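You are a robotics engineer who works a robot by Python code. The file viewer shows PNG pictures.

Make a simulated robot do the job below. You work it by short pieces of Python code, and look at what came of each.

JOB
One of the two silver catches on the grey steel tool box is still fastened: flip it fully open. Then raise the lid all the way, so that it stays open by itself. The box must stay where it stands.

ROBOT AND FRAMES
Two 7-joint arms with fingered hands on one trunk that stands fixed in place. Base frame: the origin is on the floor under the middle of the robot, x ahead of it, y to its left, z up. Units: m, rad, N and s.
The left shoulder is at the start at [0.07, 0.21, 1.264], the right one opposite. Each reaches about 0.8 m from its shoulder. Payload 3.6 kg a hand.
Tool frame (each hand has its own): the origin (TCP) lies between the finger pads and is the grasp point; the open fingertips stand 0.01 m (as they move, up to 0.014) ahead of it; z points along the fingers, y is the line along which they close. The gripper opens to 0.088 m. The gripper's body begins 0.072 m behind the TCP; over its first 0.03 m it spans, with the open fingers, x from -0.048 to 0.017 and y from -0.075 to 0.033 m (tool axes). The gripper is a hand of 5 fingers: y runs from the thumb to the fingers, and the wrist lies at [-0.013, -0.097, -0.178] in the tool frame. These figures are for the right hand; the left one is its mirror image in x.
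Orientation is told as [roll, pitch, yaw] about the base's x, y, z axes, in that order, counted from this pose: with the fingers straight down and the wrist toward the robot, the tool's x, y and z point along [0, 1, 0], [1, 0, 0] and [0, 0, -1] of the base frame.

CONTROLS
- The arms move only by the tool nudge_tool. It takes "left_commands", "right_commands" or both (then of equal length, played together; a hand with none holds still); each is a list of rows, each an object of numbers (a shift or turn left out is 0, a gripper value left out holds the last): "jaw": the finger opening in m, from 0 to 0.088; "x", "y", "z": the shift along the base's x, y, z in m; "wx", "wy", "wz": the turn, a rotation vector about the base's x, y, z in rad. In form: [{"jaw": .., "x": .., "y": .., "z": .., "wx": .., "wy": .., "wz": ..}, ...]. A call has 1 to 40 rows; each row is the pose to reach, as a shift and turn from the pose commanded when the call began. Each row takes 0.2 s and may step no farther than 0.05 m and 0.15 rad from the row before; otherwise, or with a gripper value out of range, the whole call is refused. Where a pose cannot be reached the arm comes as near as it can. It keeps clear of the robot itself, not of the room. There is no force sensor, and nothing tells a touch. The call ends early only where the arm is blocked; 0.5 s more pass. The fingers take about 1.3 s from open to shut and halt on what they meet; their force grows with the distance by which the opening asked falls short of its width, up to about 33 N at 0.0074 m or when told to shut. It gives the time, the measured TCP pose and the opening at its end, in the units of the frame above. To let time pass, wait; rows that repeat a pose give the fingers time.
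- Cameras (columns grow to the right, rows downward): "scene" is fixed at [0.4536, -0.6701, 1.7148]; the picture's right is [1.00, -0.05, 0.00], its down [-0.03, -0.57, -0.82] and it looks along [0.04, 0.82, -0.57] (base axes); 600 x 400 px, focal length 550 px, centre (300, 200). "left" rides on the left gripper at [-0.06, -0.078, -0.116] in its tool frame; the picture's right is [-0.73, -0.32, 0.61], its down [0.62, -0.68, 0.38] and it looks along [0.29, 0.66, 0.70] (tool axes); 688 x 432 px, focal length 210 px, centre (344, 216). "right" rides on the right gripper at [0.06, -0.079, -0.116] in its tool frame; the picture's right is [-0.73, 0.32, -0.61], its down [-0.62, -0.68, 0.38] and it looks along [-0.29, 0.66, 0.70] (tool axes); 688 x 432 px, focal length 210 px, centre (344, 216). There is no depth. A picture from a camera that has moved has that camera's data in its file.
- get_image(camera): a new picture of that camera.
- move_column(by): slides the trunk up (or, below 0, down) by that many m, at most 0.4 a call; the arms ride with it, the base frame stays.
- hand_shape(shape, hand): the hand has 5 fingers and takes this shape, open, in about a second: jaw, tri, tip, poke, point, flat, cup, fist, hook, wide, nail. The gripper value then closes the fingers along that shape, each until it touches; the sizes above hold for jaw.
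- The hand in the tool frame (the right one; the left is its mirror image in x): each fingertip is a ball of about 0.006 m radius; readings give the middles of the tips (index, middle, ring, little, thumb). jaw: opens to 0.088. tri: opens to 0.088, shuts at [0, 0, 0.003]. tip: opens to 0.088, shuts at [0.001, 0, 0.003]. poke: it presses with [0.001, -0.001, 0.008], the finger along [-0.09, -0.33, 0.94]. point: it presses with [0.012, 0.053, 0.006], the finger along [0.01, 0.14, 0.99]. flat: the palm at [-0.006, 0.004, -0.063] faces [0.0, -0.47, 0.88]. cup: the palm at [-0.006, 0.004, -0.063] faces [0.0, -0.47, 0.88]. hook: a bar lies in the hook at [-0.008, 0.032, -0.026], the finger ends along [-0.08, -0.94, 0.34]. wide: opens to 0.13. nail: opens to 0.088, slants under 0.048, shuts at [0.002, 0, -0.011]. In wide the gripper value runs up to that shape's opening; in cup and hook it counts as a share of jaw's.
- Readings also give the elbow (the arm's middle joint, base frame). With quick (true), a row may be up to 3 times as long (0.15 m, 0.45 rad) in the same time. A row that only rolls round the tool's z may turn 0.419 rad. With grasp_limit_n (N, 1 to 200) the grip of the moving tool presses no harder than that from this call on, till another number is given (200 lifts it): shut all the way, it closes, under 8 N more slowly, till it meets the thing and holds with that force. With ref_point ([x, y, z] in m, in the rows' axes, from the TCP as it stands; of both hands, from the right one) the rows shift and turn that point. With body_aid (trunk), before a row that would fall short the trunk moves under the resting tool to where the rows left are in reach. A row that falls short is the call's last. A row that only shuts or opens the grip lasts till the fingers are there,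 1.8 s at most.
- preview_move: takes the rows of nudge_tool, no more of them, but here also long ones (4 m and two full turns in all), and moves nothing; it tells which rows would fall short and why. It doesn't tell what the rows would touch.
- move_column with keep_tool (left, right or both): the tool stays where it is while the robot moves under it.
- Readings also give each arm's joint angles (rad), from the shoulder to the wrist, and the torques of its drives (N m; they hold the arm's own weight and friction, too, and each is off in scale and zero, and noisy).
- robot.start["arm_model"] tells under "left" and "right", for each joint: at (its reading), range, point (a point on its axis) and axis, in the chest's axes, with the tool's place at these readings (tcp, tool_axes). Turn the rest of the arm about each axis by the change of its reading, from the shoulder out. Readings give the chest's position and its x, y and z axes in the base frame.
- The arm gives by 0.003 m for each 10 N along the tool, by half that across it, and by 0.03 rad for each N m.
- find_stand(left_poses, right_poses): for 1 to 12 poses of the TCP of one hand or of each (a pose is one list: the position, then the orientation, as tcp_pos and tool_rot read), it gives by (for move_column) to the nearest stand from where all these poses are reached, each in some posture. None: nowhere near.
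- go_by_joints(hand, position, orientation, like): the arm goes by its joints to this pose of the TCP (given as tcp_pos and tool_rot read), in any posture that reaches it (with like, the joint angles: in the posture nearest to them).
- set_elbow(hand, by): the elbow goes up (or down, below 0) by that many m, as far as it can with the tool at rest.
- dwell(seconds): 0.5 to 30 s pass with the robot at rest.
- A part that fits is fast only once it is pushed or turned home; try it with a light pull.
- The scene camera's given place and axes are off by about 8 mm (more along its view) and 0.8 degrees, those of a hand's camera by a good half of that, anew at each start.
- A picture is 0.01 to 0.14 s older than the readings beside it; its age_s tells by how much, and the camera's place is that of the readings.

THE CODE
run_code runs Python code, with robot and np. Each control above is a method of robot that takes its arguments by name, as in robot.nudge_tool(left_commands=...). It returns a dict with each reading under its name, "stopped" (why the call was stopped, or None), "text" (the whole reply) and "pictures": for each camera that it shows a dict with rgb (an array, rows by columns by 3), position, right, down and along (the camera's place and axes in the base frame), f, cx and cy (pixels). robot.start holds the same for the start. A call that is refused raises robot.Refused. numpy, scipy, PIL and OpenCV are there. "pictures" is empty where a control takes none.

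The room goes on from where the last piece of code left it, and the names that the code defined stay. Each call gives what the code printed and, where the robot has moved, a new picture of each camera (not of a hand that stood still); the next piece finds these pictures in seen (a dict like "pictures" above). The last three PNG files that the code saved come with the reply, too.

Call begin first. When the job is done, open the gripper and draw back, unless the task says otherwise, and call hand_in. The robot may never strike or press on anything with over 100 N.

Request:
begin()

```text
The code runs in /workdir/runs/start0.
clock: 0.0
left_tcp_pos: [0.4479, 0.1867, 1.4131]
left_tool_rot: [0.0, -0.001, 0.0]
left_opening: 0.0877
left_shape: jaw
left_fingertips: [[-0.0057, 0.0493, 0.0026], [0.0089, 0.0501, 0.0027], [0.0229, 0.0506, -0.0001], [0.0357, 0.0482, -0.0161], [0.0006, -0.0498, 0.0007]]
left_joint angles: [-0.182, 2.473, 0.838, 1.744, 2.107, -1.299, 0.787]
left_joint torques: [6.81, 4.65, 2.69, -5.03, -0.39, 0.61, 0.01]
left_elbow: [0.1353, 0.3823, 1.5107]
right_tcp_pos: [0.3755, -0.2473, 1.4453]
right_tool_rot: [-0.001, 0.0, -0.001]
right_opening: 0.0878
right_shape: jaw
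right_fingertips: [[0.0054, 0.0491, 0.0014], [-0.0081, 0.0503, 0.0032], [-0.0224, 0.0493, 0.0], [-0.0359, 0.0478, -0.016], [-0.0004, -0.0502, 0.0018]]
right_joint angles: [0.171, 2.402, 0.592, 1.799, -0.874, 1.377, -2.541]
right_joint torques: [4.15, 5.53, 3.31, -4.12, -0.31, -0.47, 0.07]
right_elbow: [0.0524, -0.4038, 1.5042]
trunk travel left (down, up): [-0.8, 0.14]
chest position: [0.0014, -0.0003, 1.2648]
chest axes: [[1.0, -0.0002, -0.0014], [0.0002, 1.0, 0.0002], [0.0014, -0.0002, 1.0]]
at 0 s; pictures: scene, right, left
```

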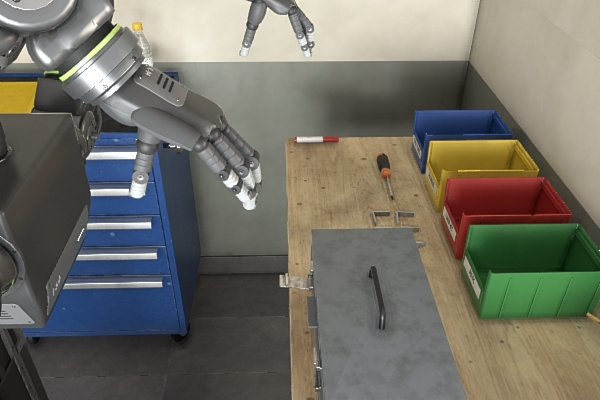

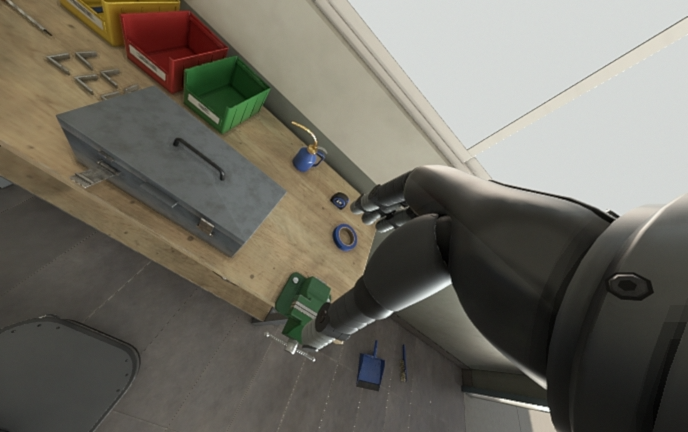

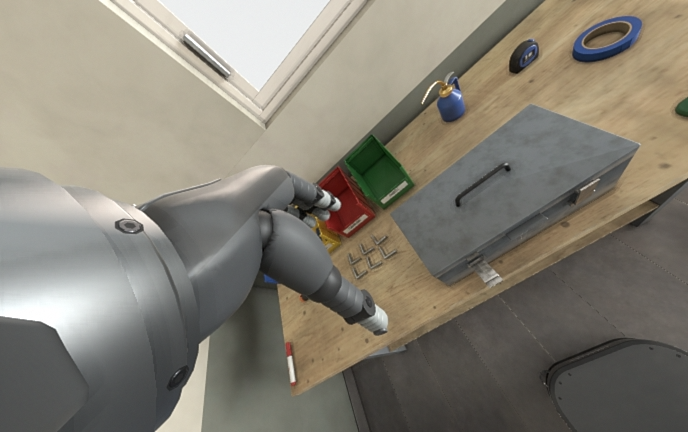

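```python
import numpy as np
from PIL import Image
print(robot.start.keys())
P0=robot.start['pictures']
for k,p in P0.items():
    print(k,{a:b for a,b in p.items() if a!='rgb'})
print(robot.start['arm_model'])
def crop(p,box,s,name):
    im=Image.fromarray(p['rgb']).crop(box); im=im.resize((im.width*s,im.height*s),Image.BICUBIC); im.save(name)
crop(P0['scene'],(260,200,480,400),5,'a.png')
crop(P0['right'],(40,70,300,270),4,'b.png')
crop(P0['left'],(380,90,660,300),4,'c.png')
```

```text
dict_keys(['stopped', 'text', 'clock', 'left_tcp_pos', 'left_tool_rot', 'left_opening', 'left_shape', 'left_fingertips', 'left_joint angles', 'left_joint torques', 'left_elbow', 'right_tcp_pos', 'right_tool_rot', 'right_opening', 'right_shape', 'right_fingertips', 'right_joint angles', 'right_joint torques', 'right_elbow', 'trunk travel left (down, up)', 'chest position', 'chest axes', 'pictures', 'arm_model'])
scene {'position': array([ 0.4536, -0.6701,  1.7148]), 'right': array([ 0.9989, -0.0469,  0.    ]), 'down': array([-0.0268, -0.5709, -0.8206]), 'along': array([ 0.0385,  0.8197, -0.5716]), 'f': 549.5, 'cx': 300.0, 'cy': 200.0, 'age_s': 0.131}
right {'position': array([ 0.297 , -0.1876,  1.5599]), 'right': array([ 0.3237, -0.7262,  0.6064]), 'down': array([-0.6825, -0.6232, -0.3819]), 'along': array([ 0.6553, -0.2903, -0.6973]), 'f': 209.5, 'cx': 344.0, 'cy': 216.0, 'age_s': 0.111}
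left {'position': array([0.3694, 0.127 , 1.5283]), 'right': array([-0.3222, -0.7259, -0.6076]), 'down': array([-0.681 ,  0.6236, -0.3838]), 'along': array([ 0.6576,  0.2902, -0.6952]), 'f': 209.5, 'cx': 344.0, 'cy': 216.0, 'age_s': 0.106}
{'left': {'at': [-0.18117, 2.47243, 0.83828, 1.74393, 2.10609, -1.29818, 0.78679], 'range': [[-1.15192, 2.96706], [-0.40143, 2.56563], [-2.56563, 2.56563], [0.03491, 2.51327], [-2.86234, 2.86234], [-1.41372, 1.41372], [-3.00197, 3.00197]], 'point': [[0.0682, 0.1426, 0.0002], [0.0682, 0.2105, 0.0002], [0.0811, 0.2676, 0.0712], [0.1328, 0.3839, 0.2466], [0.2062, 0.3353, 0.2887], [0.3459, 0.2004, 0.3276], [0.3791, 0.2004, 0.2838]], 'axis': [[0.0, -1.0, 0.0002], [0.9839, 0.0, -0.1788], [-0.1403, -0.6205, -0.7715], [0.6573, 0.5244, -0.5412], [-0.7052, 0.6812, -0.1965], [-0.5638, -0.7069, -0.4271], [-0.6038, -0.0001, 0.7971]], 'slides': [False, False, False, False, False, False, False], 'tcp': [0.4432, 0.1878, 0.1501], 'tool_axes': [[-0.0008, 1.0, -0.0006], [1.0, 0.0008, 0.0025], [0.0025, -0.0006, -1.0]]}, 'right': {'at': [0.17191, 2.40157, 0.59132, 1.79996, -0.87406, 1.37672, -2.5412], 'range': [[-1.15192, 2.96706], [-0.40143, 2.56563], [-2.56563, 2.56563], [0.03491, 2.51327], [-2.86234, 2.86234], [-1.41372, 1.41372], [-3.00197, 3.00197]], 'point': [[0.0682, -0.1421, 0.0003], [0.0682, -0.2101, 0.0003], [0.0565, -0.2721, 0.0672], [0.051, -0.4049, 0.2384], [0.1234, -0.3696, 0.2936], [0.2744, -0.2599, 0.3599], [0.3075, -0.2599, 0.316]], 'axis': [[0.0, -1.0, 0.0002], [-0.985, 0.0, -0.1725], [-0.1274, -0.6742, 0.7275], [-0.6457, 0.6132, 0.4551], [0.7622, 0.5542, 0.3347], [-0.4504, 0.8252, -0.3407], [0.6033, 0.0, -0.7975]], 'slides': [False, False, False, False, False, False, False], 'tcp': [0.3716, -0.2473, 0.1822], 'tool_axes': [[0.0002, 1.0, 0.0002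], [1.0, -0.0002, 0.0019], [0.0019, 0.0002, -1.0]]}}
at 0 s; pictures: a.png, b.png, c.png
```

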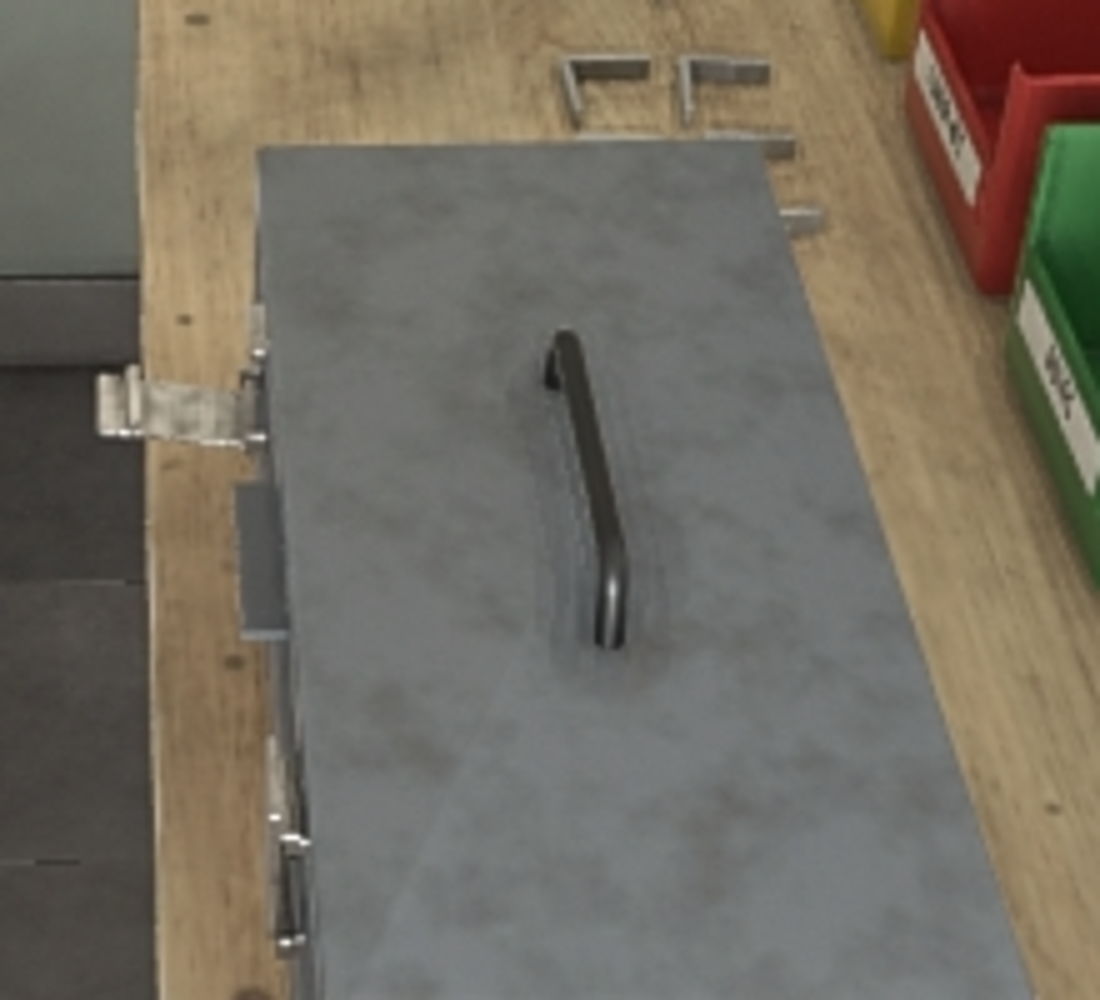

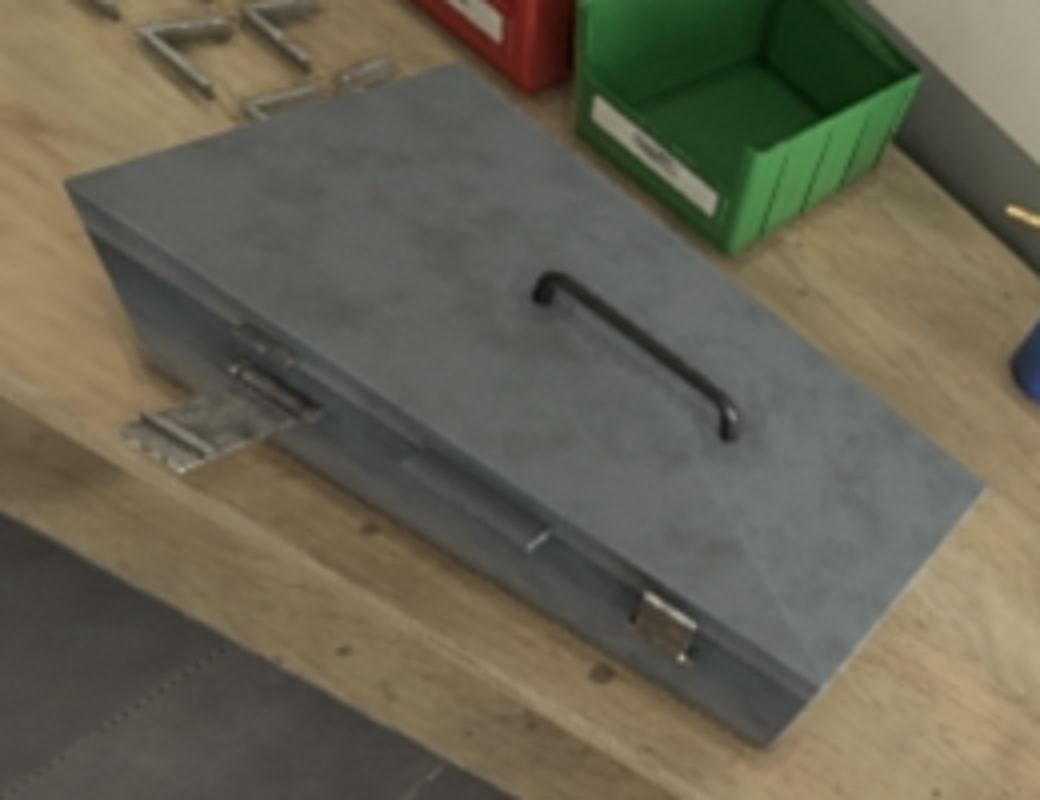

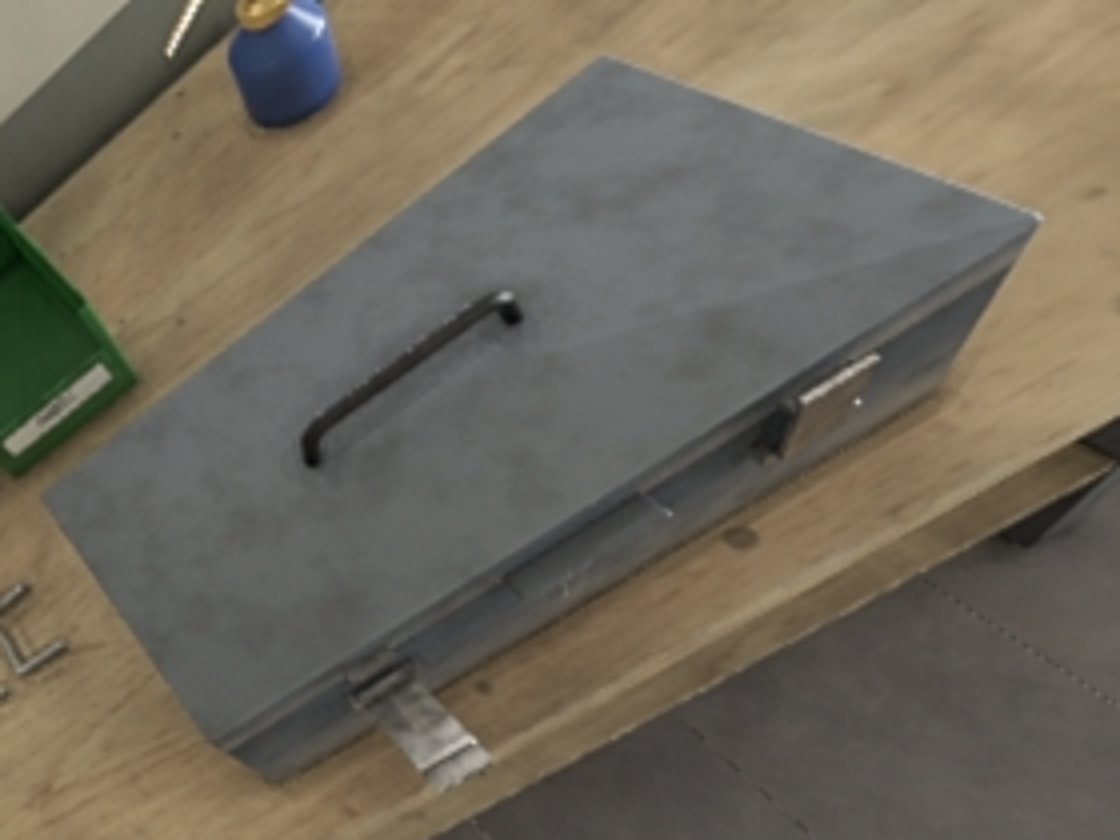

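```python
def ray(p,u,v):
    d=p['along']+p['right']*(u-p['cx'])/p['f']+p['down']*(v-p['cy'])/p['f']
    return np.array(p['position']),d/np.linalg.norm(d)
def tri(obs):
    A=np.zeros((3,3));b=np.zeros(3);rs=[]
    for p,u,v in obs:
        o,d=ray(p,u,v);M=np.eye(3)-np.outer(d,d);A+=M;b+=M@o;rs.append((o,M))
    x=np.linalg.solve(A,b)
    return x,[round(float(np.linalg.norm(M@(x-o))),4) for o,M in rs]
def proj(p,x):
    d=np.array(x)-p['position'];z=d@p['along']
    return np.array([p['cx']+p['f']*(d@p['right'])/z,p['cy']+p['f']*(d@p['down'])/z])
S=lambda u,v:(P0['scene'],260+u/5,200+v/5)
R=lambda u,v:(P0['right'],40+u/4,70+v/4)
L=lambda u,v:(P0['left'],380+u/4,90+v/4)
np.set_printoptions(precision=4,suppress=True)
pts={'FL':[S(258,148),R(65,182),L(218,747)],'BL':[S(757,141),R(458,64),L(43,497)],
'FR':[R(820,690),L(1040,217)],'BR':[R(985,487),L(604,56)],
'FRbot':[R(768,748),L(940,398)],'FLbot':[R(145,362),L(272,782)],
'h1':[S(553,385),R(543,298),L(312,462)],'h2':[S(610,643),R(730,435),L(512,317)],
'catchTopL':[R(648,593),L(803,402)],'catchTopR':[R(697,625),L(878,357)],
'openTipL':[S(98,375),R(122,435),L(445,790)],'openTipR':[S(100,435),R(182,472),L(492,760)],
'tabR_out':[S(243,635),R(528,548),L(672,515)],'tabL_out':[S(235,484),R(402,462),L(522,597)],
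}
for k,o in pts.items(): print(k,*tri(o))
```

```text
FL [0.5144 0.2026 1.0334] [0.0036, 0.0077, 0.0044]
BL [0.7188 0.2043 1.0299] [0.0033, 0.0092, 0.0066]
FR [ 0.5155 -0.2017  1.0325] [0.0056, 0.0056]
BR [ 0.7133 -0.1995  1.0374] [0.0042, 0.0042]
FRbot [ 0.516  -0.2029  0.8776] [0.0019, 0.0019]
FLbot [0.5143 0.206  0.8875] [0.0098, 0.0098]
h1 [0.6167 0.0623 1.0328] [0.0025, 0.006, 0.0065]
h2 [ 0.6173 -0.0607  1.0332] [0.0028, 0.0048, 0.0059]
catchTopL [ 0.5041 -0.0958  1.0345] [0.0044, 0.0044]
catchTopR [ 0.504  -0.1259  1.0343] [0.0039, 0.0039]
openTipL [0.4494 0.1251 0.9824] [0.002, 0.0083, 0.0066]
openTipR [0.4505 0.0985 0.9776] [0.001, 0.0086, 0.0077]
tabR_out [ 0.4977 -0.0344  1.0114] [0.0007, 0.0059, 0.0057]
tabL_out [0.4999 0.0366 1.0116] [0.001, 0.0067, 0.0073]
at 0 s; pictures: none, as the robot has not moved
```

```python
from scipy.spatial.transform import Rotation as Rot
R0=np.array([[0,1,0],[1,0,0],[0,0,-1]],float).T
def Rm(rpy): return Rot.from_euler('xyz',rpy).as_matrix()@R0
def rpy_of(Rr): return Rot.from_matrix(Rr@R0.T).as_euler('xyz')
st=robot.start
cmd={h:[np.array(st[h+'_tcp_pos'],float),Rm(st[h+'_tool_rot'])] for h in('left','right')}
def show(r,h):
    print('t',r['clock'],'stopped',r['stopped'],h,np.array(r[h+'_tcp_pos']),np.array(r[h+'_tool_rot']),'open',r[h+'_opening'])
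    print('  q',r[h+'_joint angles'],'tq',r[h+'_joint torques'],'elb',r[h+'_elbow'])
def mkrows(h,way,step=0.03,astep=0.1):
    p0,Ra=cmd[h]; rows=[]; pc,Rc=p0,Ra
    for w in way:
        p=np.array(w[0],float); Rb=Rc if w[1] is None else (Rm(w[1]) if np.ndim(w[1])==1 else w[1])
        rv=Rot.from_matrix(Rb@Rc.T).as_rotvec()
        n=max(1,int(np.ceil(np.linalg.norm(p-pc)/step-1e-6)),int(np.ceil(np.linalg.norm(rv)/astep-1e-6)))
        for i in range(1,n+1):
            pi=pc+(p-pc)*i/n; Ri=Rot.from_rotvec(rv*i/n).as_matrix()@Rc
            d=pi-p0; w3=Rot.from_matrix(Ri@Ra.T).as_rotvec()
            row=dict(x=float(d[0]),y=float(d[1]),z=float(d[2]),wx=float(w3[0]),wy=float(w3[1]),wz=float(w3[2]))
            if len(w)>2 and w[2] is not None: row['jaw']=float(w[2])
            rows.append(row)
        pc,Rc=p,Rb
    return rows,pc,Rc
def sync(h,r): cmd[h]=[np.array(r[h+'_tcp_pos'],float),Rm(r[h+'_tool_rot'])]
def go(h,way,step=0.03,astep=0.1,quiet=False,**kw):
    global st
    rows,pc,Rc=mkrows(h,way,step,astep)
    r=robot.nudge_tool(**{h+'_commands':rows},**kw); st=r
    cmd[h]=[pc,Rc]
    if r['stopped']: print(r['text']); sync(h,r)
    if not quiet: show(r,h); print('  err',np.array(r[h+'_tcp_pos'])-pc)
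    return r
def prev(h,way,step=0.03,astep=0.1):
    rows,pc,Rc=mkrows(h,way,step,astep)
    r=robot.preview_move(**{h+'_commands':rows}); print(r['text'])
prev('right',[([0.42,-0.22,1.12],[0,-0.4,0])])
r=go('right',[([0.42,-0.22,1.12],[0,-0.4,0])],step=0.04)
print(r['text'])
```

```text
right hand would fall short: row 7, 8, 9, 10, 11 (row 7: joint 4 at its end (1 is at the shoulder); short by 0.014 m and 0.017 rad; the last pose is in reach with the trunk moved by -0.2 m; with body_aid the robot looks for a place from which the rows are in reach)
right fingertips at the last pose, as now bent (base frame): [[0.465, -0.215, 1.138], [0.466, -0.229, 1.137], [0.465, -0.243, 1.14], [0.457, -0.256, 1.154], [0.373, -0.22, 1.1]]
t 2.6 stopped None right [ 0.4024 -0.2307  1.2509] [ 0.    -0.237  0.001] open 0.0877
  q [0.18, 2.239, 0.26, 2.512, -1.703, 0.846, -1.826] tq [4.7, 5.72, 3.83, -4.05, -0.42, -0.15, 0.03] elb [0.0614, -0.447, 1.4608]
  err [-0.0176 -0.0107  0.1309]
clock: 2.6
left_tcp_pos: [0.4474, 0.1866, 1.4132]
left_tool_rot: [0.0, 0.0, 0.0]
left_opening: 0.0877
left_shape: jaw
left_fingertips: [[-0.0057, 0.0493, 0.0026], [0.0089, 0.0501, 0.0027], [0.0229, 0.0506, -0.0001], [0.0357, 0.0482, -0.0161], [0.0006, -0.0498, 0.0007]]
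left_joint angles: [-0.182, 2.473, 0.838, 1.744, 2.107, -1.299, 0.787]
left_joint torques: [6.67, 4.67, 2.4, -5.01, -0.38, 0.59, 0.04]
left_elbow: [0.1353, 0.3823, 1.5107]
right_tcp_pos: [0.4024, -0.2307, 1.2509]
right_tool_rot: [0.0, -0.237, 0.001]
right_opening: 0.0877
right_shape: jaw
right_fingertips: [[0.0054, 0.0491, 0.0014], [-0.0081, 0.0503, 0.0032], [-0.0224, 0.0493, 0.0], [-0.0359, 0.0478, -0.016], [-0.0004, -0.0502, 0.0018]]
right_joint angles: [0.18, 2.239, 0.26, 2.512, -1.703, 0.846, -1.826]
right_joint torques: [4.7, 5.72, 3.83, -4.05, -0.42, -0.15, 0.03]
right_elbow: [0.0614, -0.447, 1.4608]
right hand out of reach, approached as far as the arm can: row 6 (row 6: joint 4 at its end (1 is at the shoulder); short by 0.023 m and 0.035 rad)
right joints allow a turn about the tool's z of: [0.0, -0.698]
trunk travel left (down, up): [-0.8, 0.14]
chest position: [0.0013, -0.0004, 1.2648]
chest axes: [[1.0, 0.0, -0.0014], [0.0, 1.0, 0.0002], [0.0014, -0.0002, 1.0]]
at 3 s; pictures: scene, right
```

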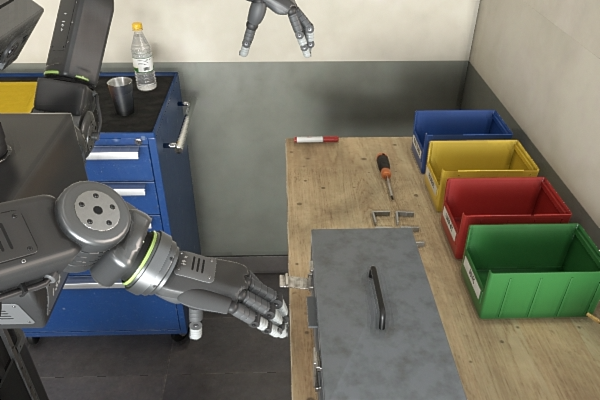

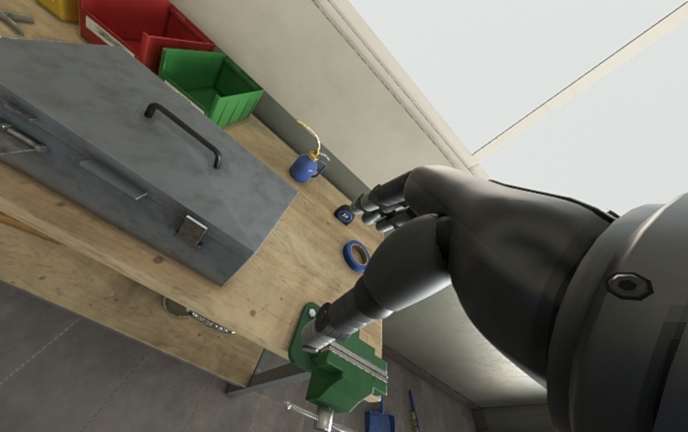

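```python
P1=dict(seen)
r=robot.move_column(by=0.13); st=r
sync('left',r); sync('right',r); show(r,'right'); show(r,'left'); print(r['chest position'])
prev('right',[([0.44,-0.20,1.13],[0,-0.1,0])])
print(robot.find_stand(right_poses=[[0.44,-0.20,1.13,0,-0.1,0],[0.50,-0.11,1.04,0,0,0],[0.44,-0.11,0.98,0,0,0]])['text'])
```

```text
t 4.6 stopped None right [ 0.4014 -0.2322  1.3786] [ 0.002 -0.235  0.001] open 0.0877
  q [0.185, 2.251, 0.246, 2.513, -1.709, 0.831, -1.819] tq [4.23, 5.7, 3.8, -3.72, -0.43, -0.16, 0.03] elb [0.0609, -0.4433, 1.5963]
t 4.6 stopped None left [0.447  0.1859 1.5421] [0.    0.    0.002] open 0.0877
  q [-0.182, 2.471, 0.836, 1.749, 2.105, -1.295, 0.789] tq [7.29, 4.54, 2.66, -5.24, -0.26, 0.54, -0.04] elb [0.1354, 0.384, 1.6394]
[0.0016, 0.0004, 1.3941]
right hand would fall short: row 1, 2, 3, 4, 5, 6, 7, 8, 9 (row 1: joint 4 at its end (1 is at the shoulder); short by 0.019 m and 0.0 rad; another posture of the arm reaches the last pose; with body_aid the robot looks for a place from which the rows are in reach)
right fingertips at the last pose, as now bent (base frame): [[0.49, -0.194, 1.135], [0.491, -0.208, 1.134], [0.491, -0.222, 1.137], [0.487, -0.235, 1.153], [0.392, -0.199, 1.126]]
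by: 0.0
at 5 s; pictures: scene, right, left
```

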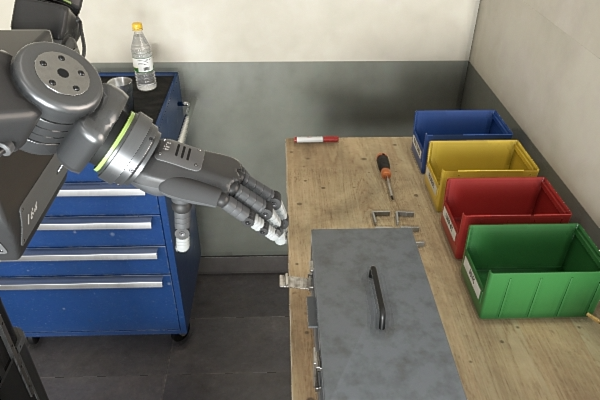

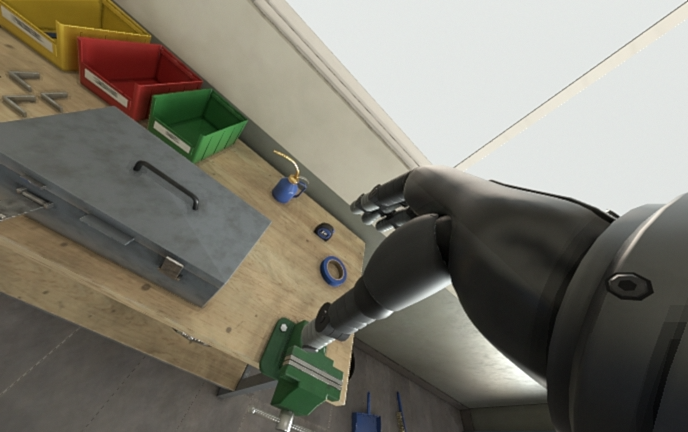

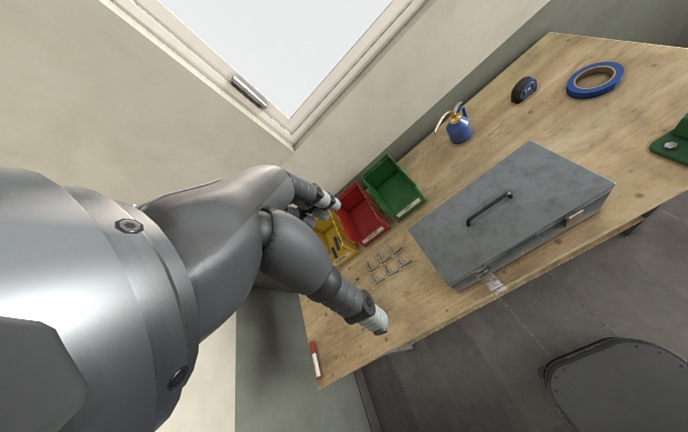

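```python
from scipy.optimize import least_squares
AM=robot.start['arm_model']
def fk(h,q,chest=None):
    m=AM[h]; T=np.eye(4); pts=[]
    for i in range(7):
        a=np.array(m['axis'][i]);a=a/np.linalg.norm(a);p=np.array(m['point'][i])
        pts.append((T@np.r_[p,1])[:3])
        Ri=Rot.from_rotvec(a*(q[i]-m['at'][i])).as_matrix()
        Ti=np.eye(4);Ti[:3,:3]=Ri;Ti[:3,3]=p-Ri@p;T=T@Ti
    c=np.array(st['chest position']) if chest is None else np.array(chest)
    return (T@np.r_[m['tcp'],1])[:3]+c, T[:3,:3]@np.array(m['tool_axes']).T, np.array(pts)+c
print(fk('right',st['right_joint angles']))
def ik(h,p,Rr,q0,chest=None,w=0.003):
    rg=np.array(AM[h]['range']); mid=rg.mean(1); half=(rg[:,1]-rg[:,0])/2
    def f(q):
        a,b,_=fk(h,q,chest)
        return np.r_[(a-p)*3,Rot.from_matrix(b@Rr.T).as_rotvec(),w*((q-mid)/half)**3*3,w*0.3*(q-q0)]
    s=least_squares(f,np.clip(q0,rg[:,0]+1e-3,rg[:,1]-1e-3),bounds=(rg[:,0],rg[:,1]))
    return s.x,np.linalg.norm(s.fun[:6]),np.min(np.minimum(s.x-rg[:,0],rg[:,1]-s.x))
q0=np.array(st['right_joint angles'])
for p,rpy in [([0.44,-0.2,1.13],[0,-0.1,0]),([0.5,-0.11,1.04],[0,0,0]),([0.44,-0.11,0.98],[0,0,0]),([0.5,-0.11,1.04],[0,0,0.6]),([0.5,-0.11,1.04],[0,0,1.57]),([0.5,0,1.01],[0,-0.9,0]),([0.615,0,1.06],[0,0,0])]:
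    q,e,mg=ik('right',np.array(p),Rm(rpy),q0); print(p,rpy,q,round(e,4),round(mg,2),fk('right',q)[2][3])
```

```text
(array([ 0.4012, -0.2305,  1.381 ]), array([[-0.0032,  0.9717,  0.2361],
       [ 1.    ,  0.0024,  0.0037],
       [ 0.003 ,  0.2361, -0.9717]]), array([[ 0.0698, -0.1417,  1.3944],
       [ 0.0698, -0.2097,  1.3944],
       [ 0.0591, -0.2812,  1.4512],
       [ 0.0607, -0.4437,  1.5947],
       [ 0.1394, -0.3863,  1.5873],
       [ 0.2651, -0.244 ,  1.5309],
       [ 0.3075, -0.2438,  1.496 ]]))
[0.44, -0.2, 1.13] [0, -0.1, 0] [-1.0115  2.3124  0.5019  2.3903 -2.7068  0.9979 -1.1317] 0.0003 0.12 [ 0.2675 -0.4264  1.4886]
[0.5, -0.11, 1.04] [0, 0, 0] [-1.1519  2.5656  0.5686  2.1023 -2.5576  0.7736 -1.0874] 0.2056 0.0 [ 0.3224 -0.3636  1.4805]
[0.44, -0.11, 0.98] [0, 0, 0] [-1.1519  2.5656  0.4226  2.2313 -2.782   0.7979 -0.8677] 0.3115 0.0 [ 0.3214 -0.3667  1.4779]
[0.5, -0.11, 1.04] [0, 0, 0.6] [-1.1519  2.5656  0.4899  2.0021 -2.8254  0.3589 -1.3686] 0.1396 0.0 [ 0.3219 -0.3652  1.479 ]
[0.5, -0.11, 1.04] [0, 0, 1.57] [-1.1519  2.5656  0.4082  1.8005 -2.8623 -0.3585 -2.1359] 0.2096 0.0 [ 0.3213 -0.367   1.4776]
[0.5, 0, 1.01] [0, -0.9, 0] [-1.1519  2.5656  0.7666  2.3144 -2.8623  1.2984 -0.9543] 0.7707 0.0 [ 0.3232 -0.3598  1.4848]
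[0.615, 0, 1.06] [0, 0, 0] [-1.1519  2.5656  0.7769  1.9217 -2.2779  0.6923 -1.389 ] 0.4931 0.0 [ 0.3232 -0.3596  1.485 ]
at 5 s; pictures: none, as the robot has not moved
```

```python
rng=np.random.default_rng(0)
def iks(h,p,Rr,n=12,chest=None):
    rg=np.array(AM[h]['range']); out=[]
    for i in range(n):
        q,e,mg=ik(h,np.array(p),Rr,rng.uniform(rg[:,0],rg[:,1])*0.7,chest)
        if e<0.005 and not any(np.linalg.norm(q-o[0])<0.5 for o in out): out.append((q,mg))
    out.sort(key=lambda o:-o[1]); return out
for p,rpy in [([0.44,-0.2,1.13],[0,-0.1,0]),([0.5,-0.11,1.04],[0,0,0]),([0.44,-0.11,0.98],[0,0,0]),([0.5,-0.11,1.04],[0,0,0.6]),([0.5,0,1.01],[0,-0.9,0])]:
    print(p,rpy)
    for q,mg in iks('right',p,Rm(rpy),8): print('   ',q.round(2),round(mg,2),fk('right',q)[2][3])
```

```text
[0.44, -0.2, 1.13] [0, -0.1, 0]
    [ 1.33  1.15 -1.7   2.39  0.49 -1.25  1.46] 0.12 [ 0.216  -0.478   1.3543]
    [-1.01  2.32  0.49  2.39  0.43 -0.99  2.02] 0.12 [ 0.268  -0.4253  1.4901]
    [ 1.43  1.14 -1.81  2.39 -2.65  1.23 -1.64] 0.12 [ 0.2205 -0.4769  1.3658]
[0.5, -0.11, 1.04] [0, 0, 0]
    [ 1.45  0.64 -2.02  1.94 -2.59  1.11 -1.43] 0.27 [ 0.3278 -0.3724  1.3505]
    [ 1.3   0.69 -1.84  1.94  0.52 -1.18  1.59] 0.24 [ 0.3137 -0.3823  1.3191]
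[0.44, -0.11, 0.98] [0, 0, 0]
    [ 1.    0.72 -1.74  2.    0.25 -1.25  1.62] 0.16 [ 0.2768 -0.3906  1.2553]
    [-0.06  0.09 -0.35  2.   -0.17 -1.31  0.37] 0.1 [ 0.0785 -0.226   1.0868]
[0.5, -0.11, 1.04] [0, 0, 0.6]
    [ 1.02  0.82 -1.46  1.88  0.75 -0.86  0.64] 0.56 [ 0.2683 -0.4139  1.2768]
    [ 0.27  0.28 -0.34  1.88 -2.67  1.38  3.  ] 0.0 [ 0.1757 -0.2838  1.1147]
[0.5, 0, 1.01] [0, -0.9, 0]
    [ 0.07  0.14 -0.88  1.58 -1.44 -0.87  1.62] 0.54 [ 0.1104 -0.2307  1.0897]
    [ 0.02  0.1  -0.8   1.58  1.64  0.8  -1.53] 0.5 [ 0.097  -0.2185  1.0876]
at 5 s; pictures: none, as the robot has not moved
```

```python
ql=np.array([1.02,0.82,-1.46,1.88,0.75,-0.86,0.64])
q,e,mg=ik('right',np.array([0.48,-0.2,1.22]),Rm([0,-0.3,0.6]),ql);print(q,e,mg)
r=robot.go_by_joints(hand='right',position=[0.48,-0.2,1.22],orientation=[0,-0.3,0.6],like=[float(a) for a in q]);st=r
show(r,'right');cmd['right']=[np.array([0.48,-0.2,1.22]),Rm([0,-0.3,0.6])];print(r['text'])
```

```text
[ 1.0438  1.3274 -1.1156  2.2501  1.0742 -0.711   0.4573] 8.76000193623195e-05 0.2631698356223069
t 7.8 stopped None right [ 0.4791 -0.1996  1.2202] [ 0.002 -0.301  0.601] open 0.0877
  q [0.937, 1.318, -1.007, 2.26, 1.063, -0.73, 0.449] tq [8.92, 4.38, 5.79, 0.82, -0.22, 0.54, 0.06] elb [0.1632, -0.5002, 1.3505]
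clock: 7.8
left_tcp_pos: [0.4478, 0.1882, 1.5419]
left_tool_rot: [0.0, 0.0, 0.002]
left_opening: 0.0877
left_shape: jaw
left_fingertips: [[-0.0057, 0.0493, 0.0026], [0.0089, 0.0501, 0.0027], [0.0229, 0.0506, -0.0001], [0.0357, 0.0482, -0.0161], [0.0006, -0.0498, 0.0007]]
left_joint angles: [-0.178, 2.466, 0.834, 1.759, 2.101, -1.292, 0.794]
left_joint torques: [6.25, 5.42, 2.76, -5.42, -0.38, 0.53, -0.03]
left_elbow: [0.1338, 0.3823, 1.6414]
right_tcp_pos: [0.4791, -0.1996, 1.2202]
right_tool_rot: [0.002, -0.301, 0.601]
right_opening: 0.0877
right_shape: jaw
right_fingertips: [[0.0054, 0.0491, 0.0014], [-0.0081, 0.0503, 0.0032], [-0.0224, 0.0493, 0.0], [-0.0359, 0.0478, -0.016], [-0.0004, -0.0502, 0.0018]]
right_joint angles: [0.937, 1.318, -1.007, 2.26, 1.063, -0.73, 0.449]
right_joint torques: [8.92, 4.38, 5.79, 0.82, -0.22, 0.54, 0.06]
right_elbow: [0.1632, -0.5002, 1.3505]
trunk travel left (down, up): [-0.93, 0.01]
chest position: [0.0022, 0.0, 1.3969]
chest axes: [[1.0, 0.0, -0.0017], [0.0, 1.0, 0.0004], [0.0017, -0.0004, 1.0]]
at 8 s; pictures: scene, right
```

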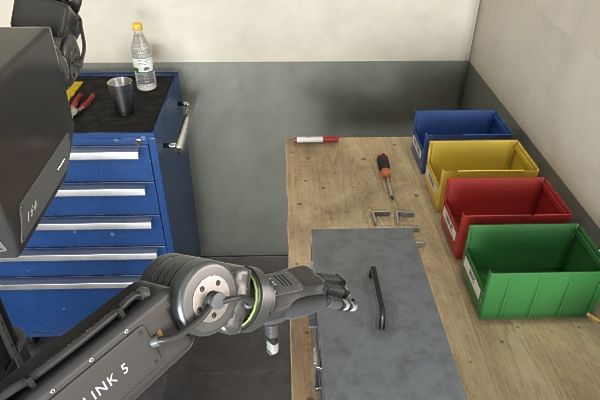

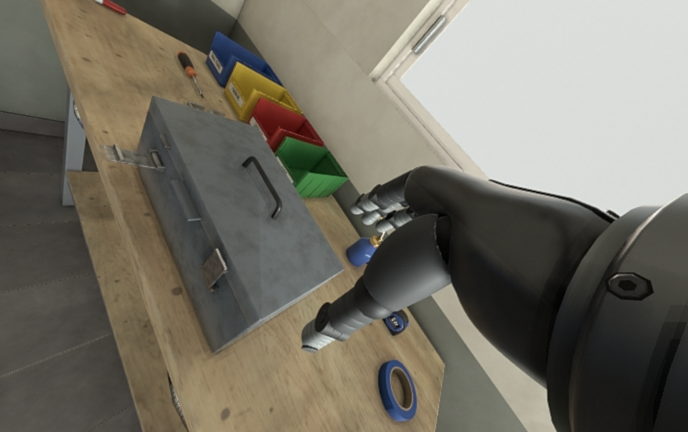

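```python
P2=dict(seen)
r=go('right',[([0.52,-0.21,1.095],[0,-0.2,0.6])])
pa=robot.get_image(camera='right')['pictures']['right']
def cropat(p,x,hw,s,name):
    u,v=proj(p,x);u=int(u);v=int(v);box=(u-hw,v-hw,u+hw,v+hw);crop(p,box,s,name);print(name,box,s);return lambda a,b:(p,box[0]+a/s,box[1]+b/s)
A=cropat(pa,[0.505,-0.11,1.01],50,10,'a.png')
r=go('right',[([0.52,-0.13,1.095],[0,-0.2,0.6])])
pb=robot.get_image(camera='right')['pictures']['right']
B=cropat(pb,[0.505,-0.11,1.01],50,10,'b.png')
C=cropat(pb,[0.48,0.11,0.99],50,10,'c.png')
```

```text
t 9.3 stopped None right [ 0.5204 -0.2106  1.0979] [ 0.  -0.2  0.6] open 0.0877
  q [0.887, 1.138, -1.203, 1.953, 0.97, -0.607, 0.328] tq [10.61, 4.29, 5.83, 1.77, -0.12, 0.55, 0.06] elb [0.1964, -0.4784, 1.3046]
  err [ 0.0004 -0.0006  0.0029]
a.png (175, 156, 275, 256) 10
t 10.5 stopped None right [ 0.5198 -0.1272  1.0972] [-0.002 -0.199  0.6  ] open 0.0877
  q [0.864, 0.927, -1.171, 1.991, 0.723, -0.796, 0.548] tq [10.75, 3.15, 6.04, 2.76, -0.32, 0.46, 0.1] elb [0.2348, -0.4418, 1.2668]
  err [-0.0002  0.0028  0.0022]
b.png (209, 230, 309, 330) 10
c.png (96, 58, 196, 158) 10
at 11 s; pictures: scene, right, a.png, b.png, c.png
```

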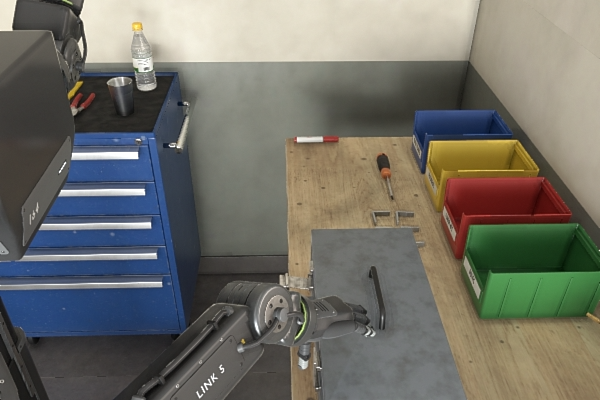

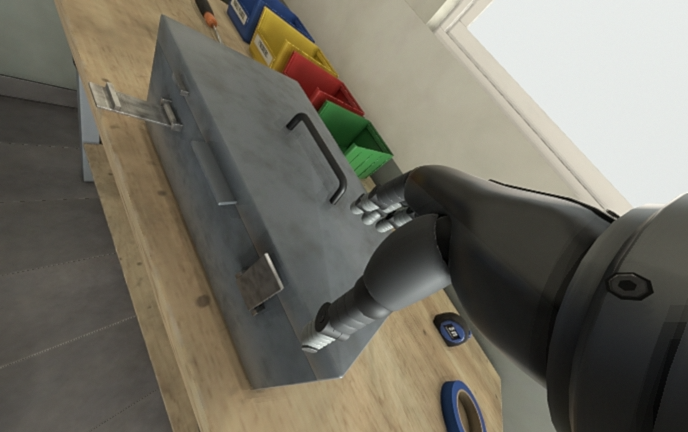

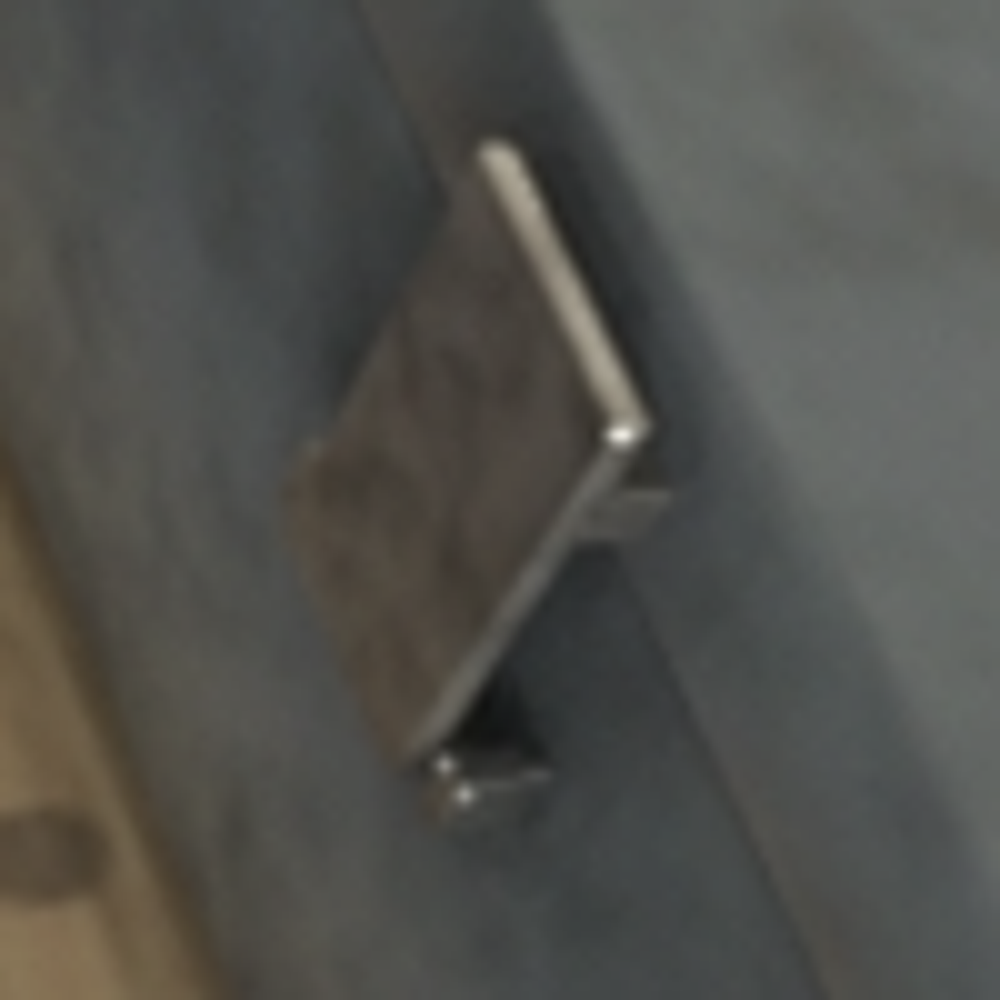

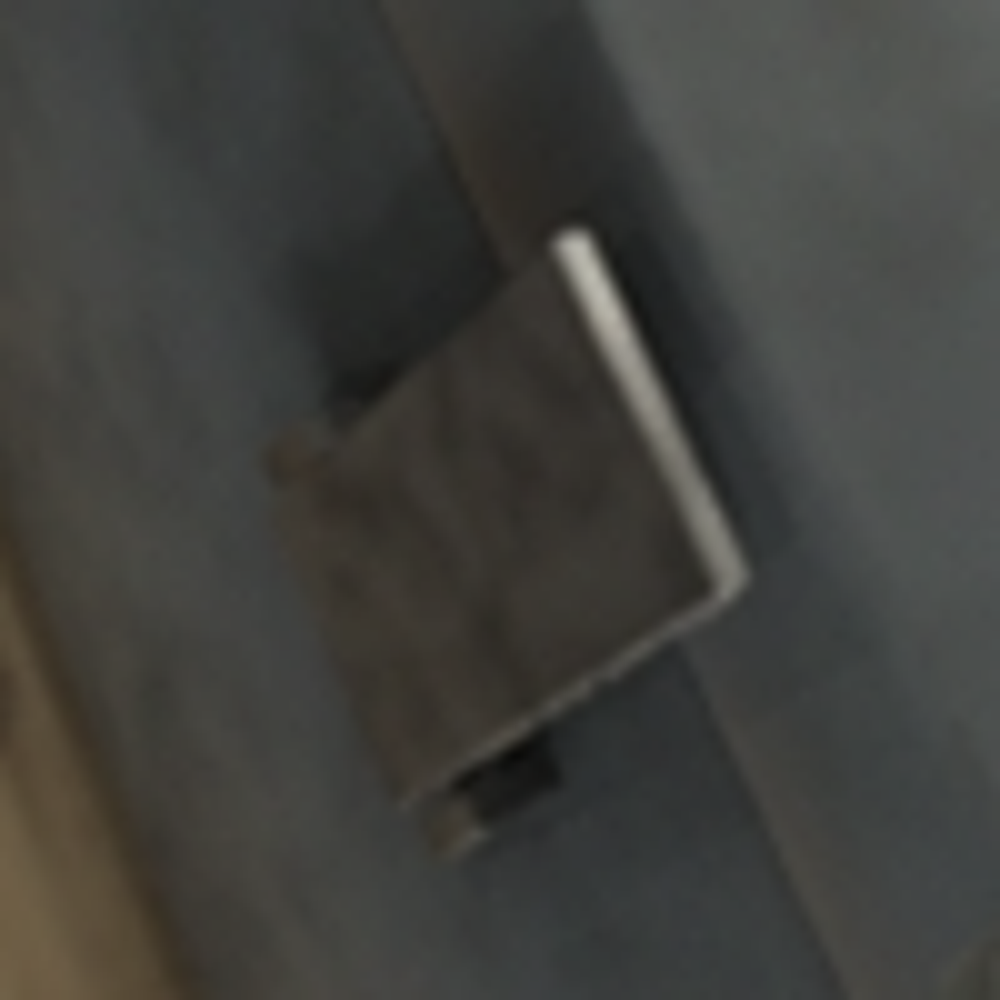

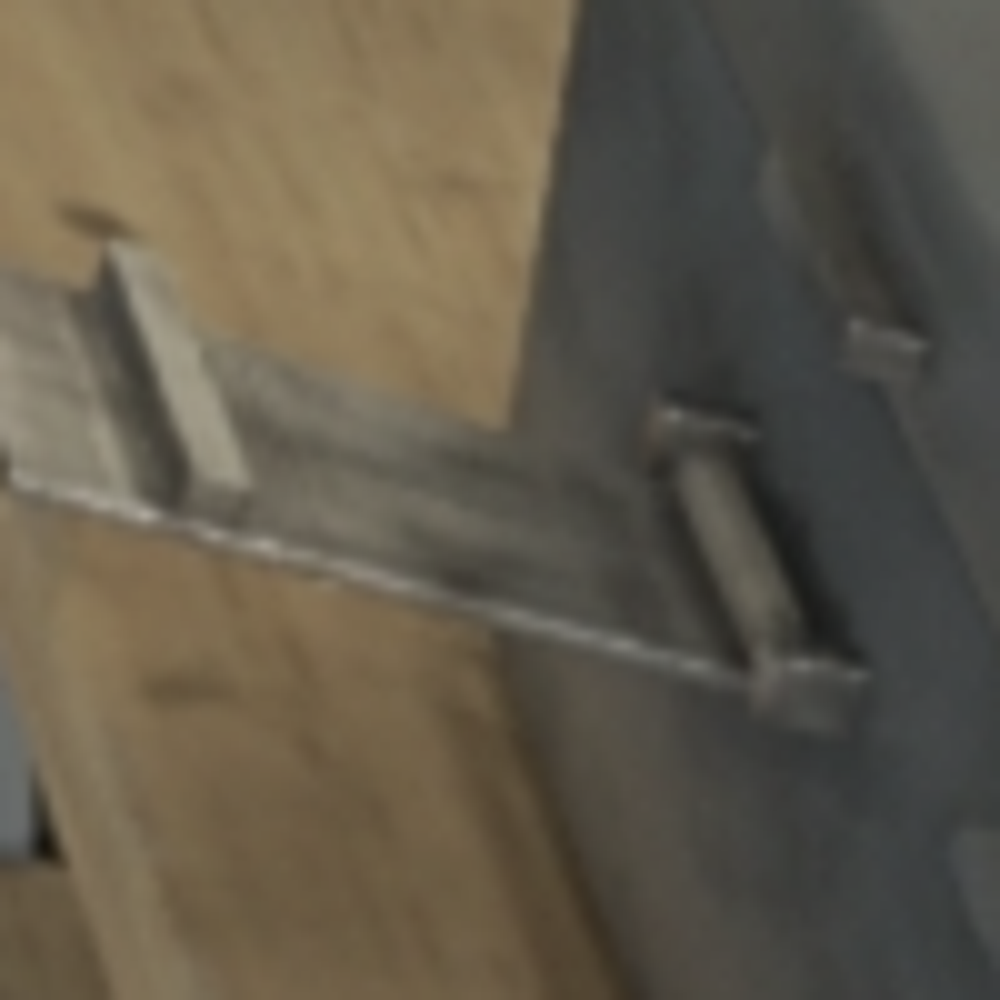

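```python
print('topL',tri([A(497,152),B(572,238)]))
print('topR',tri([A(628,428),B(730,578)]))
print('pivR',tri([A(455,795),B(455,835)]))
print('pivL',tri([A(305,465),B(290,455)]))
print('plate botR',tri([A(408,762),B(400,805)]))
print('topL+scene',tri([A(497,152),B(572,238),R(650,594),L(803,400)]))
print('topR+scene',tri([A(628,428),B(730,578),R(697,625),L(878,357),S(297,842)]))
def overlay(p,segs,name,s=2,box=None):
    from PIL import ImageDraw
    im=Image.fromarray(p['rgb']); 
    if box is None: box=(0,0,im.width,im.height)
    im=im.crop(box); im=im.resize((im.width*s,im.height*s),Image.BICUBIC);d=ImageDraw.Draw(im)
    for a,b in segs:
        u=(proj(p,a)-box[:2])*s;v=(proj(p,b)-box[:2])*s;d.line([tuple(u),tuple(v)],fill=(255,0,0),width=1)
    im.save(name)
def boxsegs(x0,x1,y0,y1,z0,z1):
    s=[]
    for z in(z0,z1): s+=[((x0,y0,z),(x1,y0,z)),((x1,y0,z),(x1,y1,z)),((x1,y1,z),(x0,y1,z)),((x0,y1,z),(x0,y0,z))]
    for x in(x0,x1):
        for y in(y0,y1): s.append(((x,y,z0),(x,y,z1)))
    return s
overlay(pa,boxsegs(.515,.715,-.2,.2,.88,1.033),'a.png',3,(40,0,440,400))
overlay(pb,boxsegs(.515,.715,-.2,.2,.88,1.033),'b.png',3,(40,0,440,400))
```

```text
topL (array([ 0.4956, -0.0987,  1.0502]), [0.0008, 0.0008])
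topR (array([ 0.4953, -0.1273,  1.0508]), [0.0007, 0.0007])
pivR (array([ 0.4968, -0.1332,  0.9956]), [0.0001, 0.0001])
pivL (array([ 0.4951, -0.0965,  0.998 ]), [0.0003, 0.0003])
plate botR (array([ 0.4941, -0.1286,  0.9948]), [0.0001, 0.0001])
topL+scene (array([ 0.5016, -0.0951,  1.0415]), [0.0033, 0.0013, 0.005, 0.0056])
topR+scene (array([ 0.5061, -0.1259,  1.0315]), [0.009, 0.0021, 0.0049, 0.0034, 0.0085])
at 11 s; pictures: a.png, b.png
```

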